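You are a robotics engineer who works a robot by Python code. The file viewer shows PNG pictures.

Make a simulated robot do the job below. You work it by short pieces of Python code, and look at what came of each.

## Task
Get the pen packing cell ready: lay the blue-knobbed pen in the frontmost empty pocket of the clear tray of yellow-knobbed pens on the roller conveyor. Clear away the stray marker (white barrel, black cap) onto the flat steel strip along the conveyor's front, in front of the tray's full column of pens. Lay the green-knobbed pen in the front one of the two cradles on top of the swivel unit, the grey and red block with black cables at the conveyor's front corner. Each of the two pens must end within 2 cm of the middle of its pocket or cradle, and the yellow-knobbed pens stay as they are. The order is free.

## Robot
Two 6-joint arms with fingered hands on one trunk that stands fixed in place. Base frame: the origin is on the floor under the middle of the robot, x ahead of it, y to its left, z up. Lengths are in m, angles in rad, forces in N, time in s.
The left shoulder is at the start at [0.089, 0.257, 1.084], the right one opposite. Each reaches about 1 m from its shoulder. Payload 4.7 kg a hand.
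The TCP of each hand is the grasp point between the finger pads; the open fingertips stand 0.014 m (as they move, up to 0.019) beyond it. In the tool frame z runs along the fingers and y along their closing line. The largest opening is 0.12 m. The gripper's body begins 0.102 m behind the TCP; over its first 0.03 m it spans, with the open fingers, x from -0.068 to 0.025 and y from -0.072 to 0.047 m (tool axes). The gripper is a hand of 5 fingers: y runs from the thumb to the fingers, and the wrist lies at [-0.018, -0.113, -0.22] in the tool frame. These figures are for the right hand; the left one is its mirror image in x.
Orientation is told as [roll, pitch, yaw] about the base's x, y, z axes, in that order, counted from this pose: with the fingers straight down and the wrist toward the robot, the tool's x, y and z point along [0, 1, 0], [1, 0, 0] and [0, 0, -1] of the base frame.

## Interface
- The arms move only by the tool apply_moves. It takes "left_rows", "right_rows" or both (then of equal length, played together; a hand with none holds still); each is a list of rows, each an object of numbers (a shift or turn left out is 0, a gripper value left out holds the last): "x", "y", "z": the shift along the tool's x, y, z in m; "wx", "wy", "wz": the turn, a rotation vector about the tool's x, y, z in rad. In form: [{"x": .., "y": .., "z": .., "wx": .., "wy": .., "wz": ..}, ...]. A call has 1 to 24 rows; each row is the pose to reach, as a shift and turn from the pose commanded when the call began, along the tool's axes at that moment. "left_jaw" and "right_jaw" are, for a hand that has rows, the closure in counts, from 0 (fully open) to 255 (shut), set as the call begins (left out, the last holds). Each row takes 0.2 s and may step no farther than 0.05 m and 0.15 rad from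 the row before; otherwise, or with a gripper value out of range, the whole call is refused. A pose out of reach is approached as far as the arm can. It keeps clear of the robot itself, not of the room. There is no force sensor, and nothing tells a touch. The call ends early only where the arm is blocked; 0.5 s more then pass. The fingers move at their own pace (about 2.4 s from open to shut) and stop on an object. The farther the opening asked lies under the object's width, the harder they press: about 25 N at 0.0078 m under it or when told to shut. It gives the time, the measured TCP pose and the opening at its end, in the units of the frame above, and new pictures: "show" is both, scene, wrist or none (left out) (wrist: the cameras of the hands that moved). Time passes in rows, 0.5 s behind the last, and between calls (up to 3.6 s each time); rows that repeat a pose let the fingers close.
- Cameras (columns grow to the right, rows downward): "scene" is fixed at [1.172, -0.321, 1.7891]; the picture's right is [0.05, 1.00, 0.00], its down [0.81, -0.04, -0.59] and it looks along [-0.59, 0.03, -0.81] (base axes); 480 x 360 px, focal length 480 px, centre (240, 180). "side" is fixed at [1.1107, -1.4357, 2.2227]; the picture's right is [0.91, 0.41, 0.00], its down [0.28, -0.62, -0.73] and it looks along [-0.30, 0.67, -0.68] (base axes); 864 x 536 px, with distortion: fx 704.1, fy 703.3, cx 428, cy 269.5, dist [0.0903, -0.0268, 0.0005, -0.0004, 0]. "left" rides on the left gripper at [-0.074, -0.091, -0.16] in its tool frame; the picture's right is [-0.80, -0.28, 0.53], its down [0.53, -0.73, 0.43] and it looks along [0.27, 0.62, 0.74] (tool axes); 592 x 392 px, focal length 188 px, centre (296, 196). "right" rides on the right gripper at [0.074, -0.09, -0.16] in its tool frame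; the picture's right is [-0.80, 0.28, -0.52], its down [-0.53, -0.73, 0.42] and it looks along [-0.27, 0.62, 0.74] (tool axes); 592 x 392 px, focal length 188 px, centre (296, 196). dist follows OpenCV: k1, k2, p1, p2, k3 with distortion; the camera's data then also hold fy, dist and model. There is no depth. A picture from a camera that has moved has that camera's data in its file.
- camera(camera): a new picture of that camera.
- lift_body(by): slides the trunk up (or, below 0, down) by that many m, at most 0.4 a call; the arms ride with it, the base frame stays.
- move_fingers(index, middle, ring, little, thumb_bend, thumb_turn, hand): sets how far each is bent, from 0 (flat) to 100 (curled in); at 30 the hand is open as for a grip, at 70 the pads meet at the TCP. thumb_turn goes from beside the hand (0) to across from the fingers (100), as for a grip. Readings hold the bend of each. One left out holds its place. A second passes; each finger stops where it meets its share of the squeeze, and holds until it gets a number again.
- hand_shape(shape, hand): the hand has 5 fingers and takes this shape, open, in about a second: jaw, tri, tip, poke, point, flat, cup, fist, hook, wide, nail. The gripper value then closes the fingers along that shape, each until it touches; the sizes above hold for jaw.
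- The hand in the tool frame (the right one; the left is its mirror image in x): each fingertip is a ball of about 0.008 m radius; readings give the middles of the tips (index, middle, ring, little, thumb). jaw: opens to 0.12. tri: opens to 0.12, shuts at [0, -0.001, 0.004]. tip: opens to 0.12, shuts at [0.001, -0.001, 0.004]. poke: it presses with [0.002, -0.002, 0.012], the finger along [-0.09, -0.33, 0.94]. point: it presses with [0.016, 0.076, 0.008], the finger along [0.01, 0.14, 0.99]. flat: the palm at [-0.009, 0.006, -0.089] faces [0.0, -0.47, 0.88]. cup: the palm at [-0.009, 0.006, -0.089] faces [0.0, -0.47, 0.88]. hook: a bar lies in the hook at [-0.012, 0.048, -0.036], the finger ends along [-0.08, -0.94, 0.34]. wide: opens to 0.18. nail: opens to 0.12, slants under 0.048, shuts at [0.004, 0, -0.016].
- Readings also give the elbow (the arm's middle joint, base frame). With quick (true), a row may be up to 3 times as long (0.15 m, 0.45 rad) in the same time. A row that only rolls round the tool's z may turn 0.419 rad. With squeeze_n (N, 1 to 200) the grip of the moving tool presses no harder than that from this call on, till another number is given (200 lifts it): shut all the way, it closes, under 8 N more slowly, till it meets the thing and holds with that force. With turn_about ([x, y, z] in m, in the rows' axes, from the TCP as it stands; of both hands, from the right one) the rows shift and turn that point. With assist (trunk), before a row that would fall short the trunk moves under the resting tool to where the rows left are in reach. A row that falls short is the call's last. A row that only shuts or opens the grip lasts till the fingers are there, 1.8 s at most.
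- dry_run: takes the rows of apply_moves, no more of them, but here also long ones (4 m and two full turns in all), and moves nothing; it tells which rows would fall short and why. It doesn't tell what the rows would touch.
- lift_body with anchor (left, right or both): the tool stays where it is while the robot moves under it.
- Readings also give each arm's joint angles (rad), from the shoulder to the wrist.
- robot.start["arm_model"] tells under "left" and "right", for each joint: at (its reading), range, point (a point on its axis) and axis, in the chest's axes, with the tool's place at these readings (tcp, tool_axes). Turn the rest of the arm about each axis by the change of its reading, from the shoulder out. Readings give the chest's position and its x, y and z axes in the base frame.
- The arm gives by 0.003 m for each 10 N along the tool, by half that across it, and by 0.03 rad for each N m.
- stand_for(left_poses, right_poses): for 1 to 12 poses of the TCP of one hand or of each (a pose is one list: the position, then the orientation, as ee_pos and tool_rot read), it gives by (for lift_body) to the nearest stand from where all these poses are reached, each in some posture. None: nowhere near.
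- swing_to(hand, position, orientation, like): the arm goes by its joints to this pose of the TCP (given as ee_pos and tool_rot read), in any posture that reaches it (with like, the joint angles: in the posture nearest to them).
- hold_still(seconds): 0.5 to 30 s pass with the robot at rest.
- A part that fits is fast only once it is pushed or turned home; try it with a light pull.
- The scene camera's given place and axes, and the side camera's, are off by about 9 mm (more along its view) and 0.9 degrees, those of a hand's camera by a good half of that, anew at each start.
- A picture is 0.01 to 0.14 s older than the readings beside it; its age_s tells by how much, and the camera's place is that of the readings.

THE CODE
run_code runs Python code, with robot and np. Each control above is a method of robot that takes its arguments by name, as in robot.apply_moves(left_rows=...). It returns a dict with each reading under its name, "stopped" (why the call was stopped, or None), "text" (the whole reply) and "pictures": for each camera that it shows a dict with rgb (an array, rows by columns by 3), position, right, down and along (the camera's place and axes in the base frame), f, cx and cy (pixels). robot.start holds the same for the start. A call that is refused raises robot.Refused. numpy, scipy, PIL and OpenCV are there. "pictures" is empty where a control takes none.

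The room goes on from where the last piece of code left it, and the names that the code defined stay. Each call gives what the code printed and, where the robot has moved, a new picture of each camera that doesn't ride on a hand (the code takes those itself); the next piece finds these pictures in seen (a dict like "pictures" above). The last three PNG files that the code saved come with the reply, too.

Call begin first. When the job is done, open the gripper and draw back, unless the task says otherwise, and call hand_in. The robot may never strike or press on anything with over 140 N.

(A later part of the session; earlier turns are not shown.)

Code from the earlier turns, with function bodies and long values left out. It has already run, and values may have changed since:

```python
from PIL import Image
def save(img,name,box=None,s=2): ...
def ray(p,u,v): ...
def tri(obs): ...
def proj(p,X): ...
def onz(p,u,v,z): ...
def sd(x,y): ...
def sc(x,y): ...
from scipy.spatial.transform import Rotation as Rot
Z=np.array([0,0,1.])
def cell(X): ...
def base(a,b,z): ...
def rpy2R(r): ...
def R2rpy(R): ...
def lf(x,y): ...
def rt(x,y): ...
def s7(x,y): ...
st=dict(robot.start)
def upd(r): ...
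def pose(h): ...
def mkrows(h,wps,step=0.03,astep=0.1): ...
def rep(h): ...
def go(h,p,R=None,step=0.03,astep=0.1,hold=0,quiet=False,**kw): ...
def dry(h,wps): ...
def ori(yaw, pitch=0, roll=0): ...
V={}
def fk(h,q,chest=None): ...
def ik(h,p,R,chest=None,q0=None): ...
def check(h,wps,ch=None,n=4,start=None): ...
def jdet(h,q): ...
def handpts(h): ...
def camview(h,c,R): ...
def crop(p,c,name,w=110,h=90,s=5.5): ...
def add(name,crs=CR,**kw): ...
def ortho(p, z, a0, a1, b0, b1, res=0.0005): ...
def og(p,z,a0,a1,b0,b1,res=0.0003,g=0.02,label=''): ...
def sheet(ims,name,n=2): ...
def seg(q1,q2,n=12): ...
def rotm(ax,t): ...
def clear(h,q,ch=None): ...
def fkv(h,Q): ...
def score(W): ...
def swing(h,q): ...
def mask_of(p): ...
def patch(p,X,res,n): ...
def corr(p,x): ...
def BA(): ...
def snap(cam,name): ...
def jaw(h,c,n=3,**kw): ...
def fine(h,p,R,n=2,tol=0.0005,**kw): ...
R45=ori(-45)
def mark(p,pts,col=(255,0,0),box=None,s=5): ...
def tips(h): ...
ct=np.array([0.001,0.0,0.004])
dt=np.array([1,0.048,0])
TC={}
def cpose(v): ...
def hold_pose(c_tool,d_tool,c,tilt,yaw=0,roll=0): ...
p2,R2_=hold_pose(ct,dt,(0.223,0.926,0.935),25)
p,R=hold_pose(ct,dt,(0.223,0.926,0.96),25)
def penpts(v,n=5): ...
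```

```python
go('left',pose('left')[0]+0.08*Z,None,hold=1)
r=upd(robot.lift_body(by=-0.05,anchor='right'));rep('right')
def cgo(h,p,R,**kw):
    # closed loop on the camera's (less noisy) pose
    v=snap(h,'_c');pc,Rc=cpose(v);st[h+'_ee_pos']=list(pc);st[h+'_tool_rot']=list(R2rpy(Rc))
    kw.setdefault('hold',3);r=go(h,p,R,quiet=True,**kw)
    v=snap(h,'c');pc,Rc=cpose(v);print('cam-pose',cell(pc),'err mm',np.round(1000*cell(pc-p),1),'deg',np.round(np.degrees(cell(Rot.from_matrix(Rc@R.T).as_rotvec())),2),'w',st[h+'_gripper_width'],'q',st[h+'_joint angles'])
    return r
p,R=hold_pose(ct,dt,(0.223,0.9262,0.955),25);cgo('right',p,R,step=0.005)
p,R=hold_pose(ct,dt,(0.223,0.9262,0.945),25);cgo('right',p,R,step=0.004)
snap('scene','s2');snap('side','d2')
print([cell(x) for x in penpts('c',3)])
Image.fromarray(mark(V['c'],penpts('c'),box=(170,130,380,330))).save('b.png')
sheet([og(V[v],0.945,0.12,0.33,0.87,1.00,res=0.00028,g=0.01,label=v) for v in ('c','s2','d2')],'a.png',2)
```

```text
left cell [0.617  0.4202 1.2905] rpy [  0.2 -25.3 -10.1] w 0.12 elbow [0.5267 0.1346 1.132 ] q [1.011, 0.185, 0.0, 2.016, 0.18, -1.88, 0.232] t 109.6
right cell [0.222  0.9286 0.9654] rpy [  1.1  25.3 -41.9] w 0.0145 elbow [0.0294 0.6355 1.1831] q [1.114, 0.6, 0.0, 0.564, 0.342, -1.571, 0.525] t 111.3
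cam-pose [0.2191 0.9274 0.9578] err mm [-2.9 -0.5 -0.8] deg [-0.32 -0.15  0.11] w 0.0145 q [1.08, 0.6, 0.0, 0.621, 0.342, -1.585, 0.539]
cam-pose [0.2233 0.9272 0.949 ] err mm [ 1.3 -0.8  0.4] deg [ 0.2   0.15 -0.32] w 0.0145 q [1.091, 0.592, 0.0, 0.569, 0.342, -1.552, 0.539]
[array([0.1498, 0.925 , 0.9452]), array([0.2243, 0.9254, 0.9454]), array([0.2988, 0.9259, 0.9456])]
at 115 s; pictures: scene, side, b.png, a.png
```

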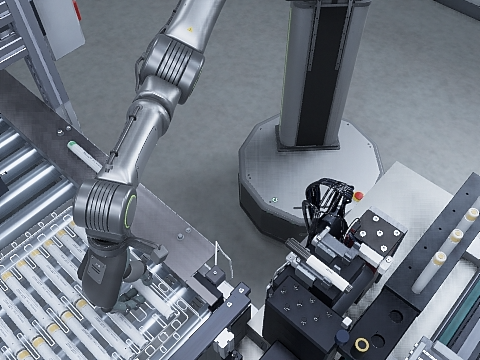

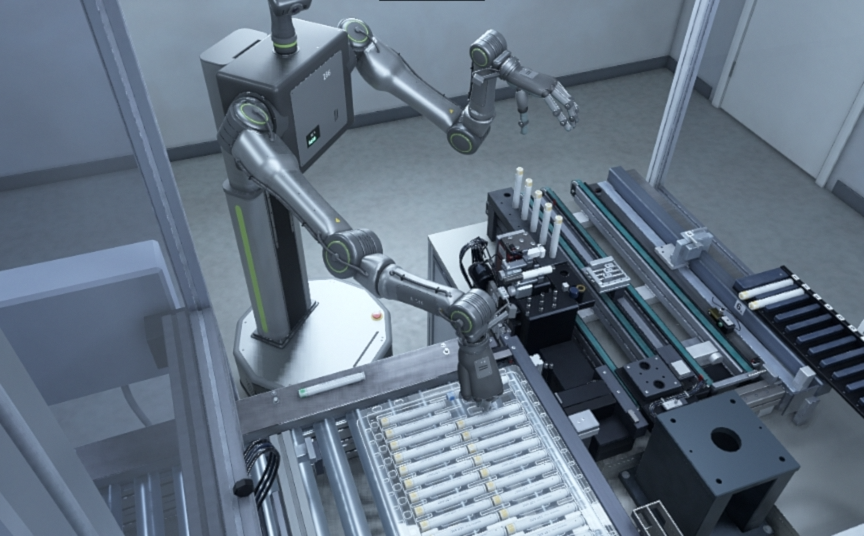

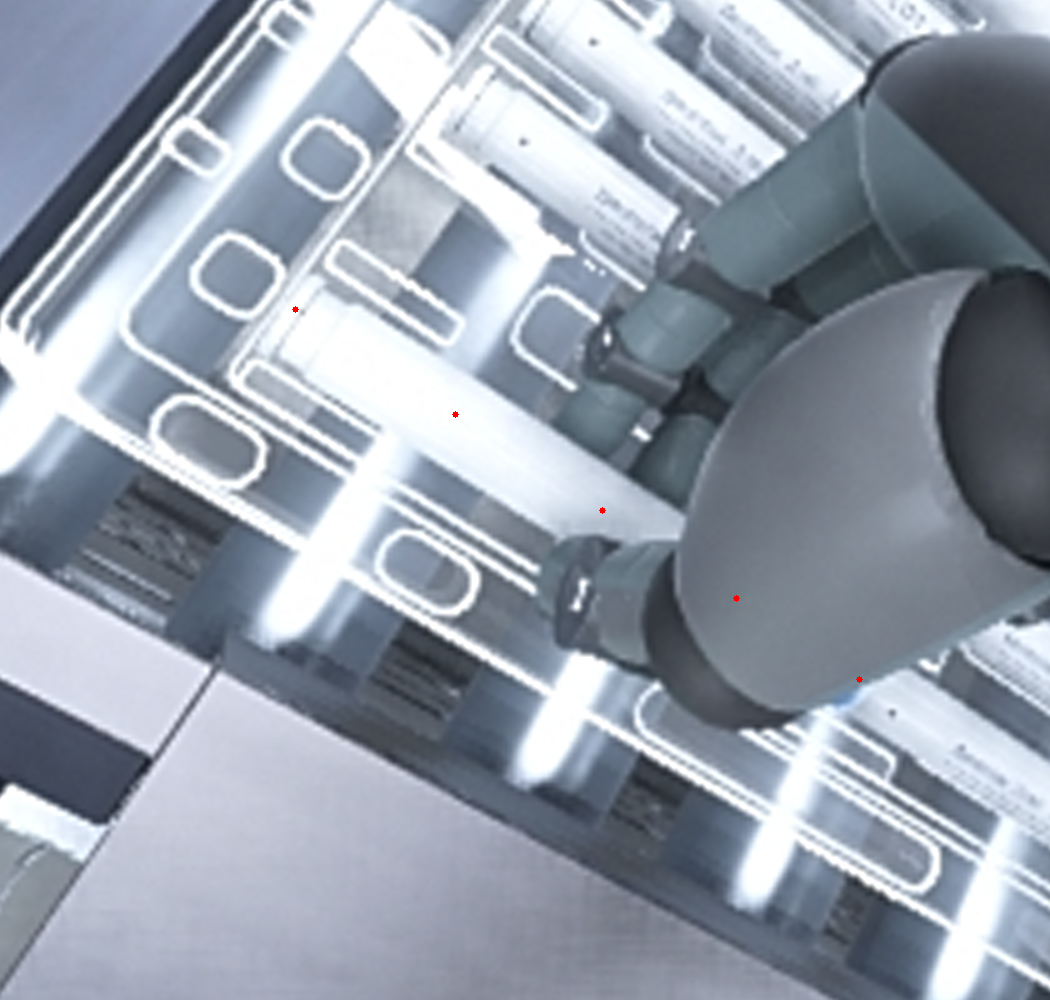

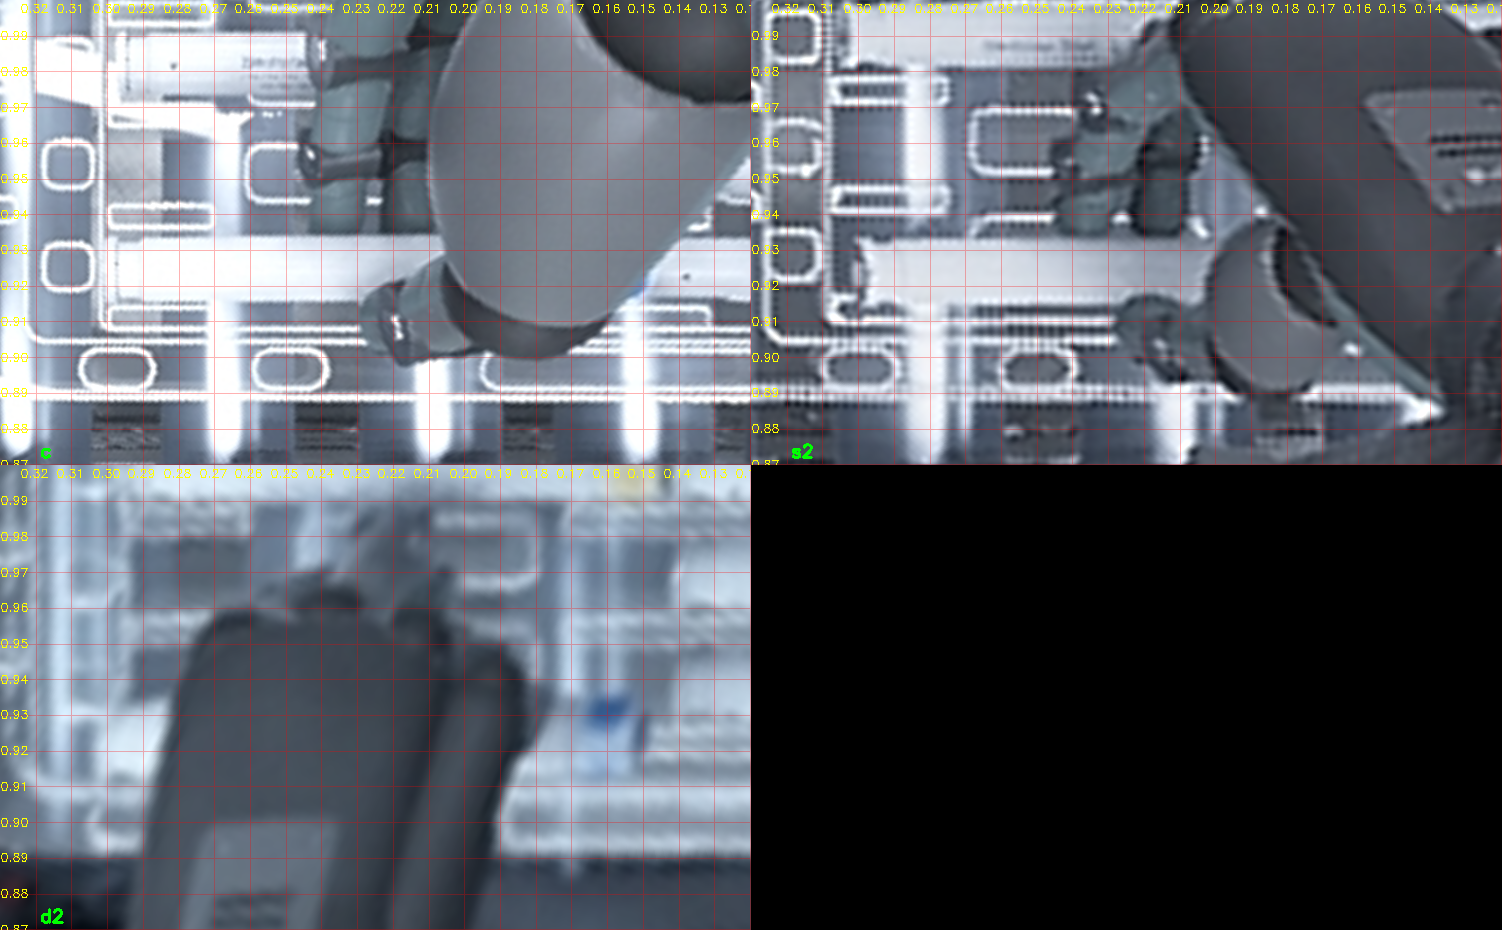

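```python
def rel(h,d,n=3,hold=2,w=None,**kw):
    R=pose(h)[1];t=R.T@base(*d);ww=np.zeros(3) if w is None else R.T@base(*np.radians(w))
    rows=[dict(zip(['x','y','z','wx','wy','wz'],map(float,[*(t*i/n),*(ww*i/n)]))) for i in range(1,n+1)]
    r=upd(robot.apply_moves(**{h+'_rows':rows+[rows[-1]]*hold},**kw));rep(h)
    if 'out of reach' in r['text']: print('OUT OF REACH')
    return r
rel('right',(-0.0005,0.001,-0.009),n=4)
snap('right','c');snap('scene','s2');snap('side','d2')
print([cell(x) for x in penpts('c',3)],[cell(t) for t in tips('right')])
Image.fromarray(mark(V['c'],penpts('c'),box=(170,130,380,330))).save('b.png')
sheet([og(V[v],0.936,0.12,0.33,0.87,1.00,res=0.00028,g=0.01,label=v) for v in ('c','s2','d2')],'a.png',2)
```

```text
right cell [0.2225 0.9303 0.9412] rpy [  1.5  25.3 -42.1] w 0.0145 elbow [0.0303 0.6319 1.1778] q [1.103, 0.59, 0.0, 0.522, 0.342, -1.517, 0.527] t 116.2
[array([0.1491, 0.9276, 0.9393]), array([0.2236, 0.928 , 0.9396]), array([0.2981, 0.9285, 0.94  ])] [array([0.2335, 0.9418, 0.9301]), array([0.2128, 0.9426, 0.931 ]), array([0.1918, 0.9604, 1.0126]), array([0.1785, 0.9618, 1.0188]), array([0.2217, 0.9135, 0.9467])]
at 116 s; pictures: scene, side, b.png, a.png
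```

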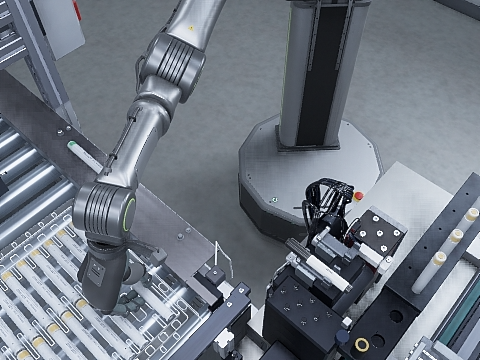

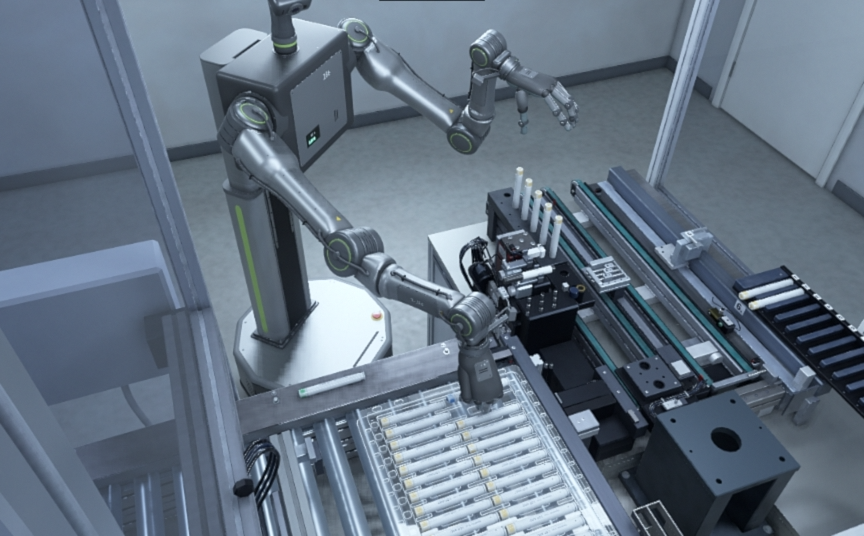

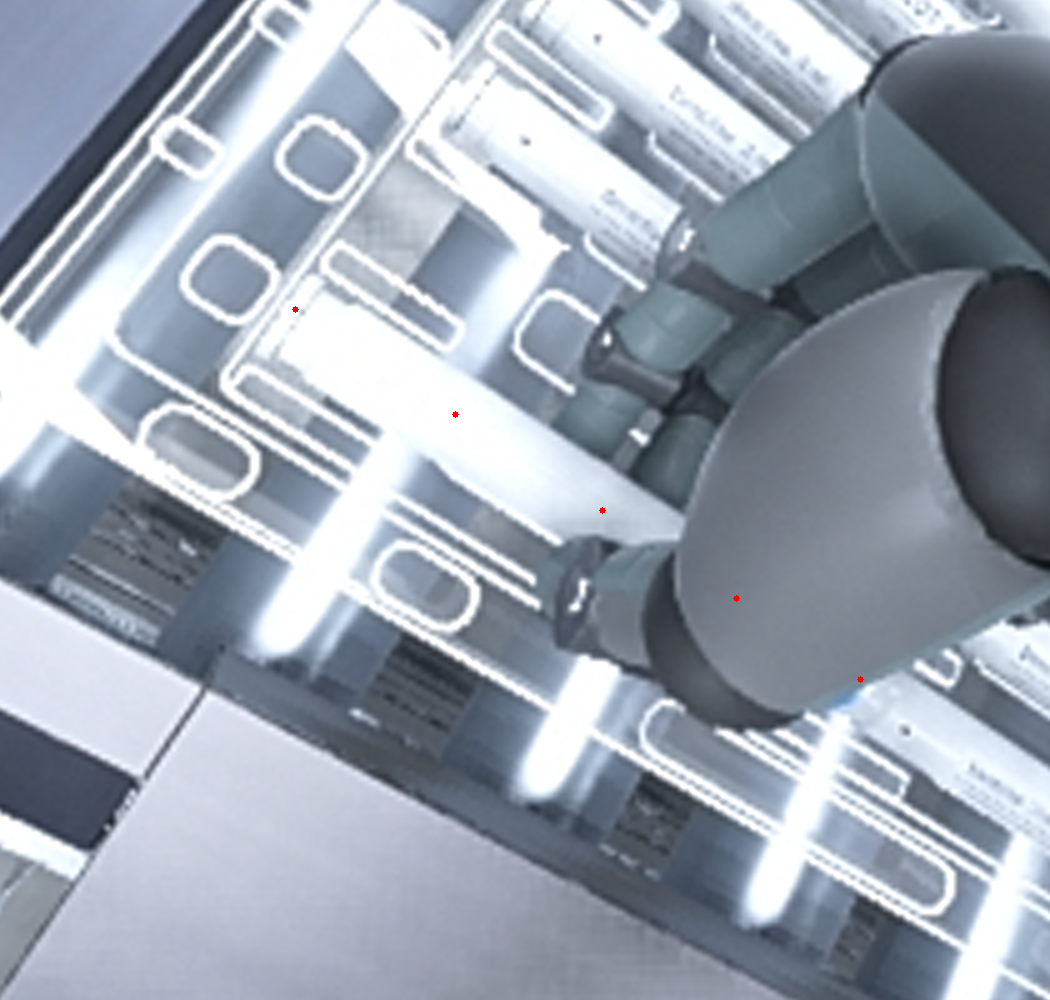

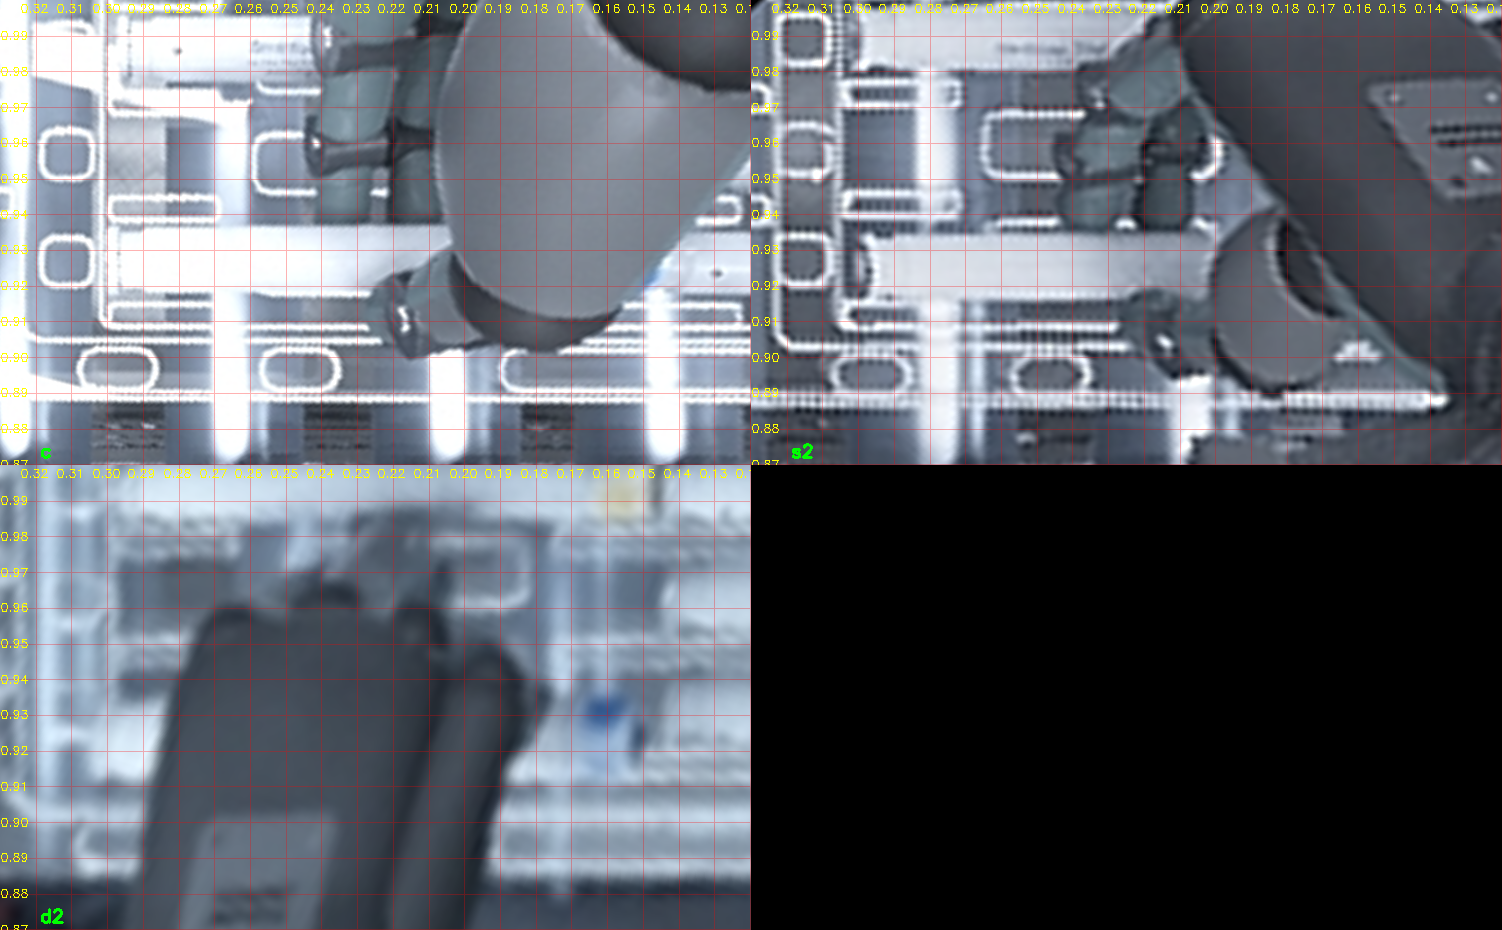

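```python
rel('right',(0,-0.0003,-0.0025),n=2)
jaw('right',203,5)
upd(robot.hold_still(seconds=0.7))
snap('right','c');snap('scene','s2');snap('side','d2')
print([cell(t) for t in tips('right')])
Image.fromarray(mark(V['c'],penpts('c'),box=(170,130,380,330))).save('b.png')
sheet([og(V[v],0.925,0.12,0.33,0.87,1.00,res=0.00028,g=0.01,label=v) for v in ('c','s2','d2')],'a.png',2)
```

```text
right cell [0.2224 0.9299 0.9411] rpy [  1.7  25.2 -42.1] w 0.0145 elbow [0.0303 0.6319 1.1778] q [1.103, 0.59, 0.0, 0.522, 0.342, -1.517, 0.527] t 117.1
jaw 203 w 0.0242 bend [62.0, 63.0, 100.0, 100.0, 61.0, 100.0] tips [[0.0099, 0.0218, 0.0049], [-0.0096, 0.0191, 0.0055], [-0.0302, -0.0048, -0.0775], [-0.0434, -0.0068, -0.0838], [-0.0002, -0.0232, 0.0032]]
[array([0.2351, 0.9447, 0.9278]), array([0.2155, 0.9428, 0.9279]), array([0.1935, 0.9575, 1.0127]), array([0.1802, 0.9589, 1.019 ]), array([0.2228, 0.9054, 0.948 ])]
at 120 s; pictures: scene, side, b.png, a.png
```

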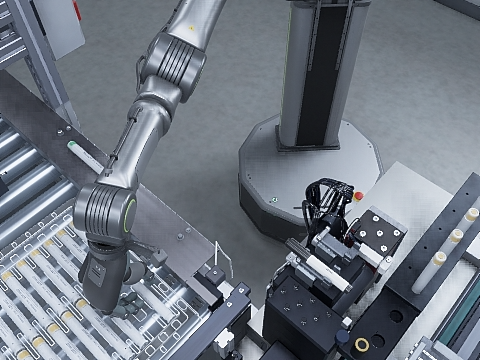

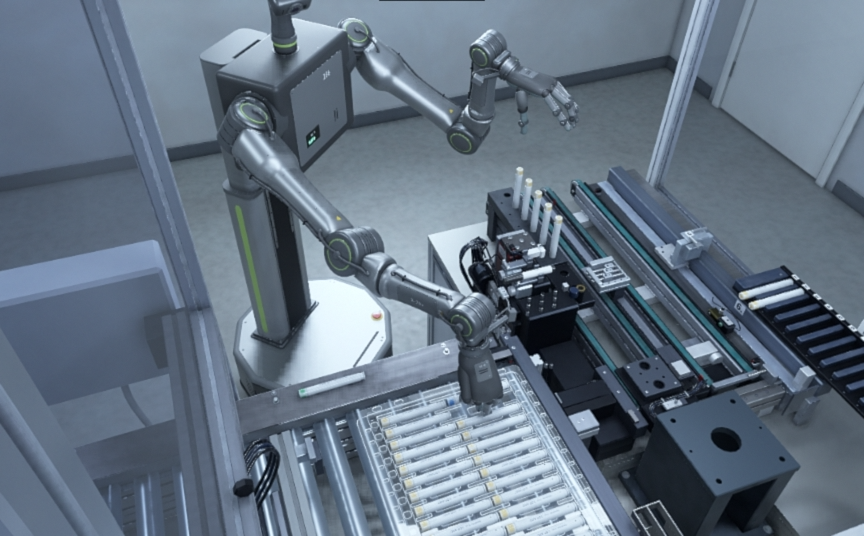

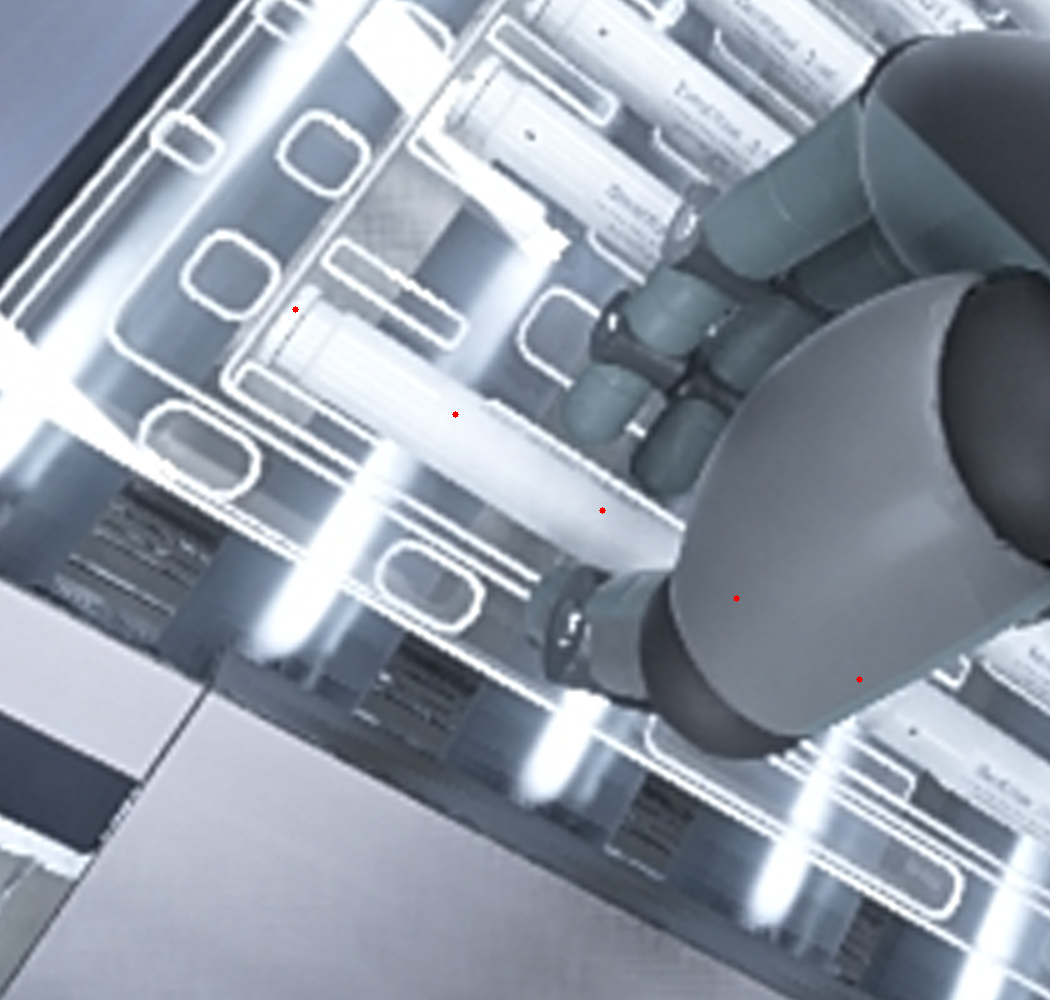

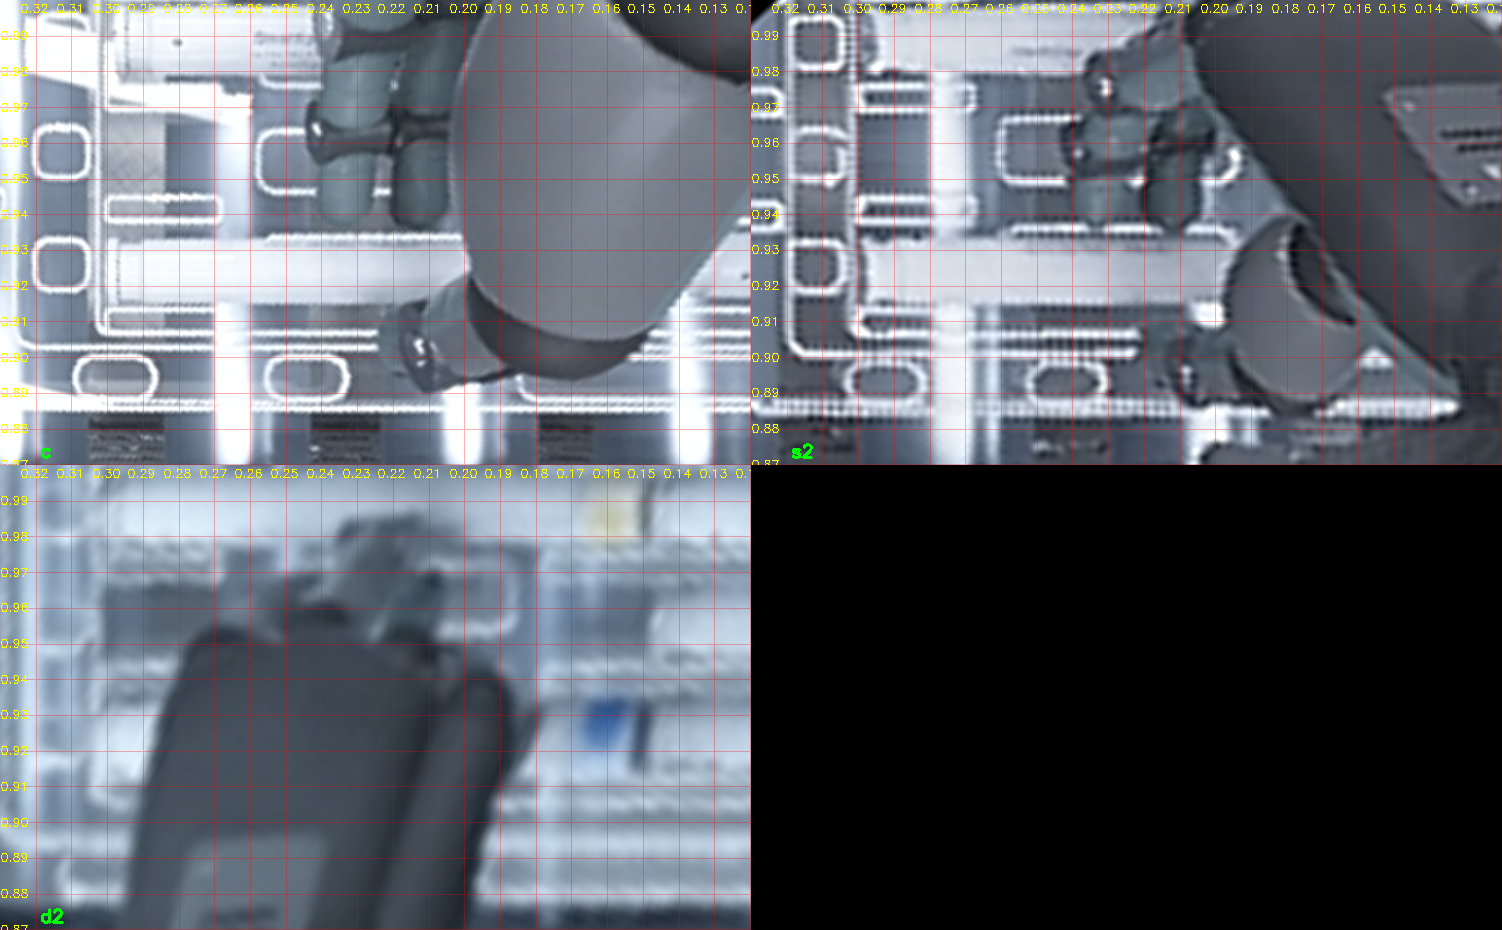

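```python
rel('right',(0,0,0.04),n=6,hold=0)
go('right',base(0.17,0.90,1.04),ori(-50,0),step=0.02,astep=0.08,hold=3)
snap('right','c');snap('scene','s2');snap('side','d2')
sheet([og(V[v],0.925,-0.02,0.34,0.86,1.06,res=0.00048,label=v) for v in ('c','s2','d2','S0')],'a.png',2)
```

```text
right cell [0.2234 0.9272 0.9778] rpy [  1.5  25.3 -42.2] w 0.0227 elbow [0.0235 0.6353 1.1852] q [1.11, 0.607, 0.0, 0.606, 0.347, -1.607, 0.543] t 122.0
right cell [0.1701 0.8999 1.041 ] rpy [  0.2  -0.2 -50. ] w 0.0227 elbow [-0.0569  0.6159  1.0803] q [0.791, 0.637, 0.0, 1.485, 0.108, -1.85, 0.803] t 124.9
at 125 s; pictures: scene, side, a.png
```

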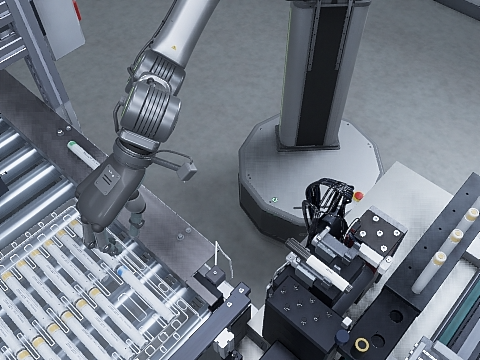

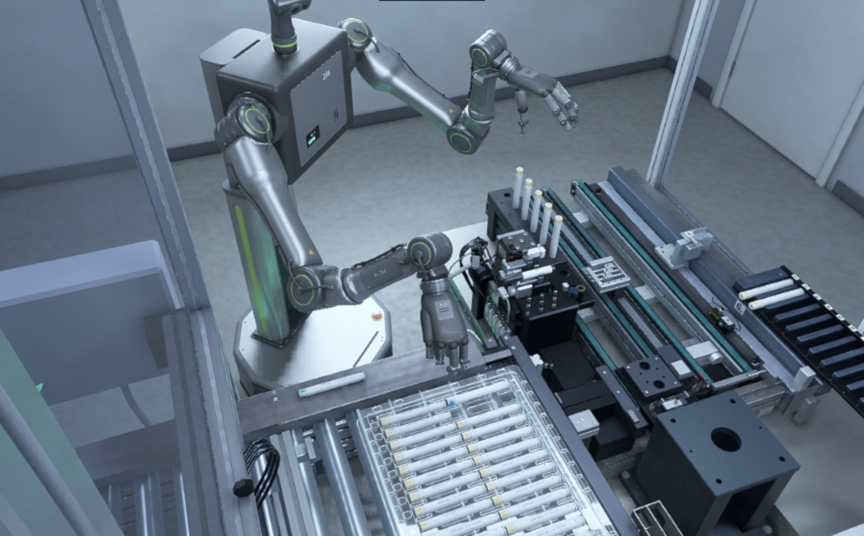

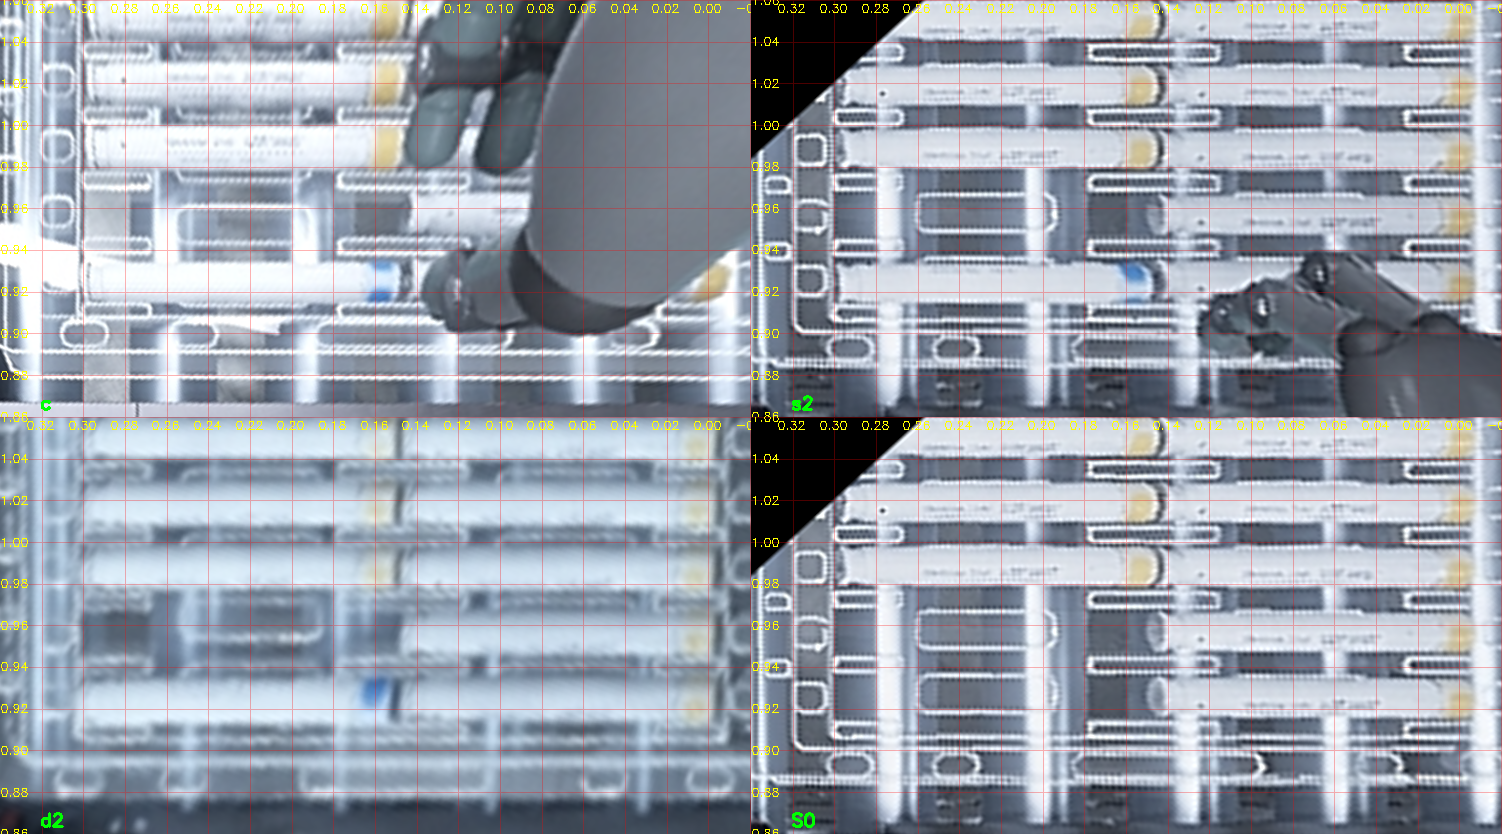

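```python
go('left',base(0.64,0.33,1.22),ori(5,-25),hold=1)
r=upd(robot.lift_body(by=0.165,anchor='right'));rep('right');rep('left');print(st['chest position'])
wps=[(base(0.25,0.82,1.11),R45),(base(0.446,0.7075,1.10),R45),(base(0.446,0.7075,1.034),R45),(base(0.448,0.6455,1.10),ori(-45,10)),(base(0.448,0.6455,1.034),ori(-45,12))]
check('right',wps,n=1);dry('right',wps)
```

```text
left cell [0.638  0.3429 1.2198] rpy [ -0.2 -25.5   3.2] w 0.12 elbow [0.5323 0.1028 1.0602] q [0.929, 0.227, 0.0, 2.189, 0.023, -2.018, 0.291] t 126.2
right cell [0.1693 0.9014 1.0399] rpy [  0.2  -0.3 -50. ] w 0.0227 elbow [-0.0698  0.5662  1.1627] q [0.614, 0.515, 0.0, 1.349, 0.002, -1.543, 0.853] t 129.2
left cell [0.6378 0.3424 1.3843] rpy [ -0.1 -25.4   3.2] w 0.12 elbow [0.5339 0.1044 1.2271] q [0.935, 0.229, 0.0, 2.189, 0.023, -2.026, 0.291] t 129.2
[0.0063, -0.0019, 1.4401]
[0.25 0.82 1.11] [ 0.7   0.37  0.    1.53 -0.1  -1.78  0.78] e 0.0 m 0.23 [0.   0.54 1.16] {'box': 0.274, 'post': 0.265, 'sw': 0.277}
[0.446 0.707 1.1  ] [ 0.91 -0.01  0.    1.19 -0.45 -1.69  0.91] e 0.0 m 0.31 [0.16 0.45 1.2 ] {'box': 0.361, 'post': 0.408, 'sw': 0.363}
[0.446 0.707 1.034] [ 0.86 -0.03  0.    1.1  -0.47 -1.56  0.97] e 0.0 m 0.37 [0.15 0.44 1.18] {'box': 0.36, 'post': 0.41, 'sw': 0.361}
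[0.448 0.645 1.1  ] [ 0.91 -0.05  0.    1.26 -0.34 -1.86  0.92] e 0.0 m 0.14 [0.17 0.44 1.19] {'box': 0.364, 'post': 0.413, 'sw': 0.365}
[0.448 0.645 1.034] [ 0.86 -0.05  0.    1.16 -0.32 -1.74  0.97] e 0.0 m 0.27 [0.16 0.43 1.18] {'box': 0.362, 'post': 0.413, 'sw': 0.363}
every row is in reach
right fingertips at the last pose, as now bent (base frame): [[0.793, -0.146, 1.024], [0.779, -0.16, 1.024], [0.756, -0.164, 1.1], [0.746, -0.173, 1.108], [0.757, -0.124, 1.034]]
at 129 s; pictures: scene, side
```

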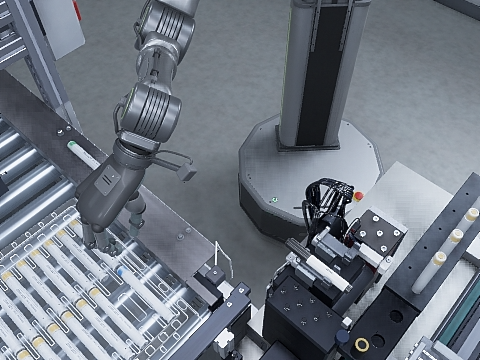

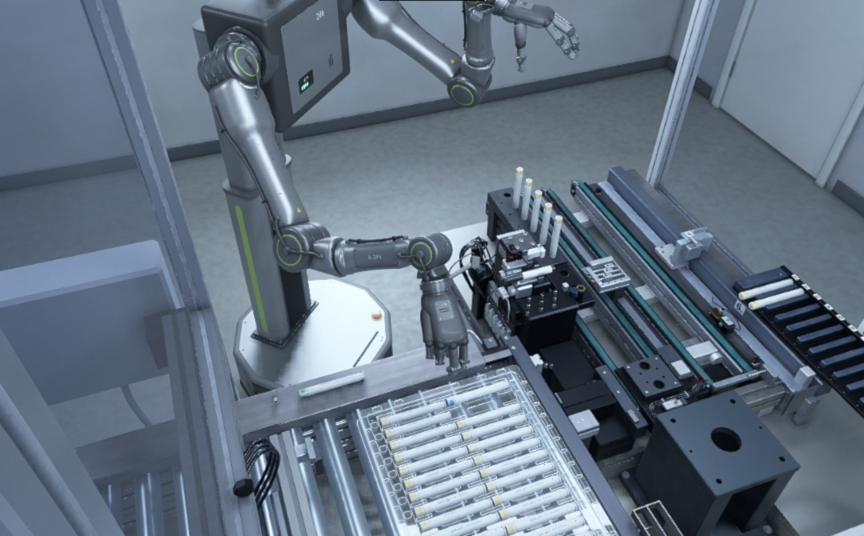

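```python
go('right',base(0.25,0.82,1.11),R45,right_jaw=170)
go('right',base(0.447,0.7075,1.10),R45,hold=3)
go('right',base(0.447,0.7075,1.063),R45,step=0.01,hold=3)
snap('right','c');snap('scene','s2');snap('side','d2')
print([cell(t) for t in tips('right')])
ml=[base(a,0.7075,1.030) for a in np.linspace(0.383,0.519,5)]
Image.fromarray(mark(V['c'],tips('right')+ml,box=(150,130,380,360))).save('b.png')
sheet([og(V[v],1.030,0.36,0.55,0.60,0.77,res=0.00028,g=0.01,label=v) for v in ('c','s2')],'a.png',2)
```

```text
right cell [0.2507 0.8175 1.1089] rpy [ -0.2  -0.1 -44.9] w 0.038 elbow [-0.0003  0.5404  1.158 ] q [0.695, 0.367, 0.0, 1.55, -0.115, -1.791, 0.771] t 130.9
right cell [0.4458 0.7094 1.1023] rpy [ -0.2   0.3 -44.9] w 0.038 elbow [0.1582 0.4496 1.1993] q [0.915, -0.01, 0.0, 1.213, -0.449, -1.71, 0.901] t 134.0
right cell [0.4468 0.707  1.0626] rpy [  0.3  -0.1 -44.9] w 0.038 elbow [0.1537 0.4372 1.1826] q [0.871, -0.03, 0.0, 1.169, -0.469, -1.627, 0.937] t 135.6
[array([0.4576, 0.7349, 1.0583]), array([0.4366, 0.7349, 1.058 ]), array([0.4176, 0.6989, 1.1289]), array([0.4044, 0.697 , 1.1357]), array([0.4469, 0.6768, 1.0588])]
at 136 s; pictures: scene, side, b.png, a.png
```

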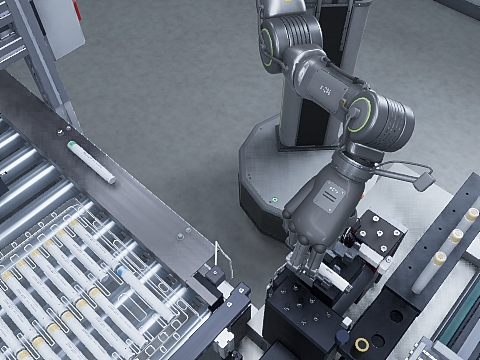

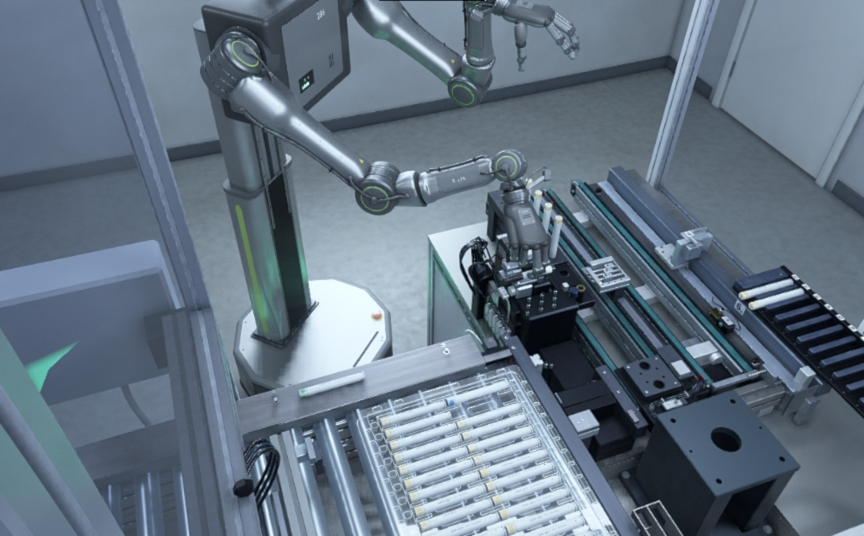

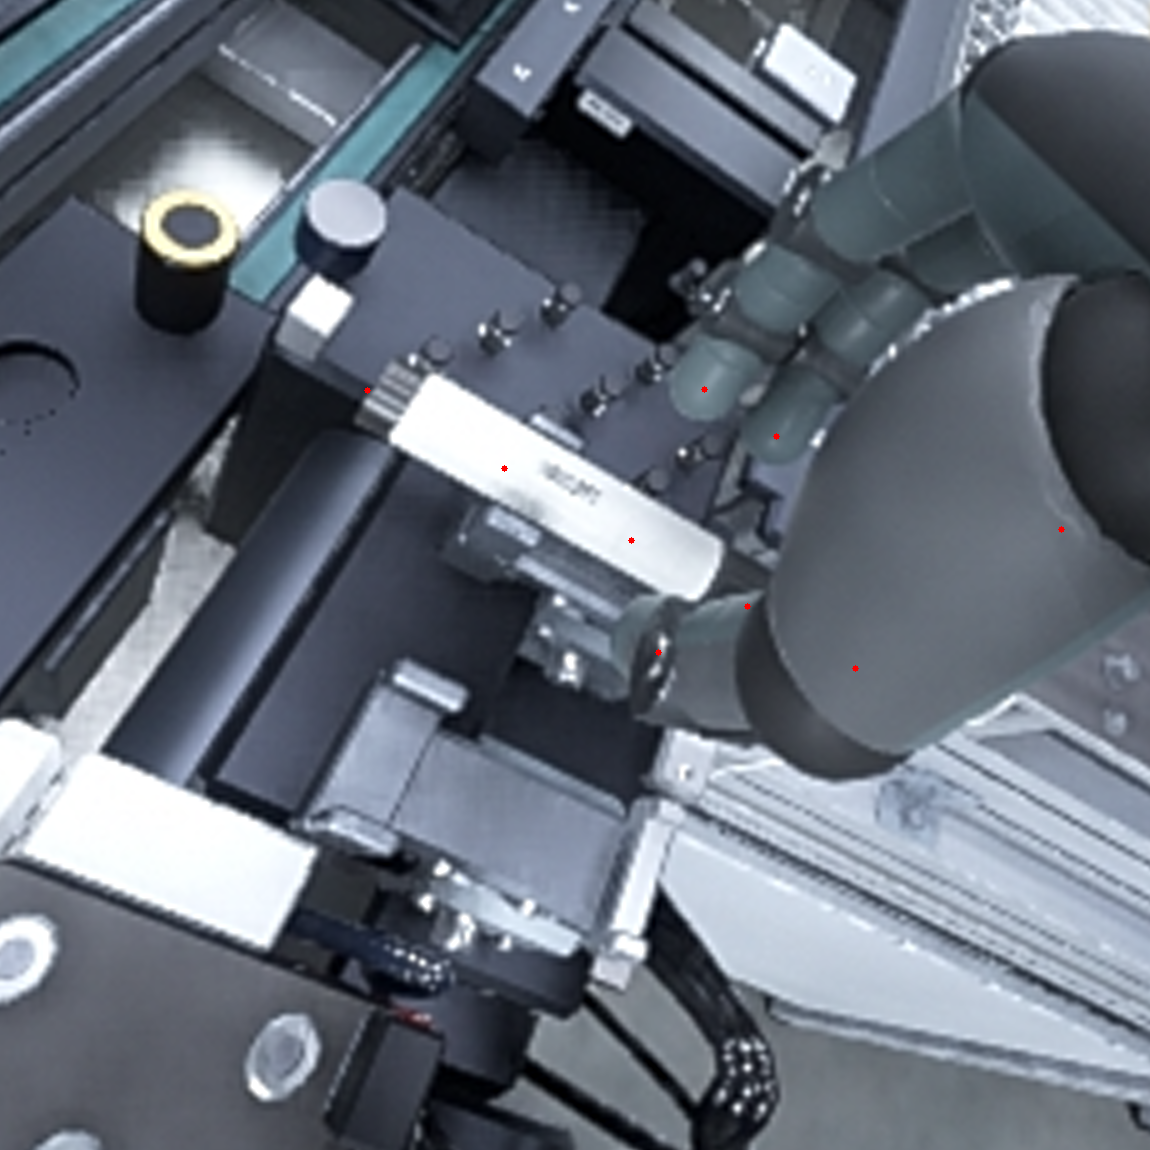

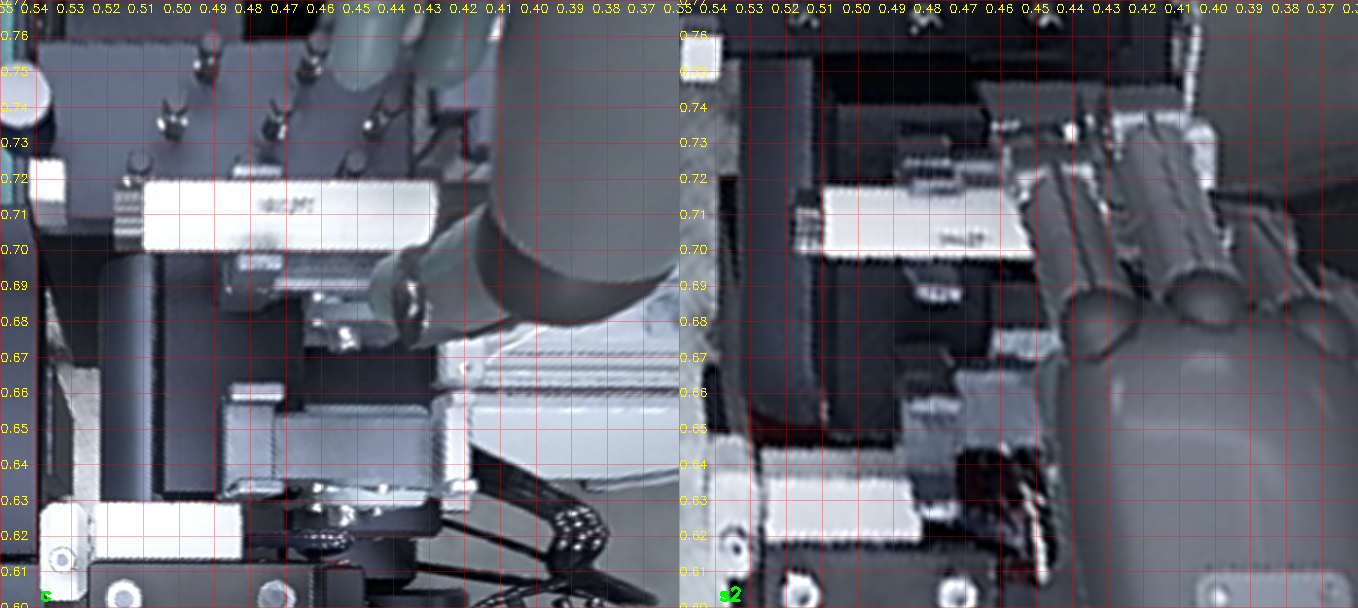

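```python
go('right',base(0.4475,0.7085,1.0365),R45,step=0.006,hold=3)
snap('right','c');snap('scene','s2')
print([cell(t) for t in tips('right')],cell(cpose(V['c'])[0]))
Image.fromarray(mark(V['c'],tips('right')+ml,box=(150,130,380,360))).save('b.png')
save(V['s2']['rgb'],'a.png',(265,205,365,305),9)
```

```text
right cell [0.4474 0.7111 1.0362] rpy [  0.1  -0.1 -45.5] w 0.038 elbow [0.1484 0.436  1.1775] q [0.859, -0.033, 0.0, 1.114, -0.476, -1.569, 0.972] t 137.2
[array([0.4579, 0.7391, 1.0319]), array([0.4369, 0.7389, 1.0316]), array([0.4184, 0.7027, 1.1026]), array([0.4053, 0.7006, 1.1094]), array([0.4478, 0.6809, 1.0324])] [0.4461 0.7088 1.0364]
at 137 s; pictures: scene, side, b.png, a.png
```

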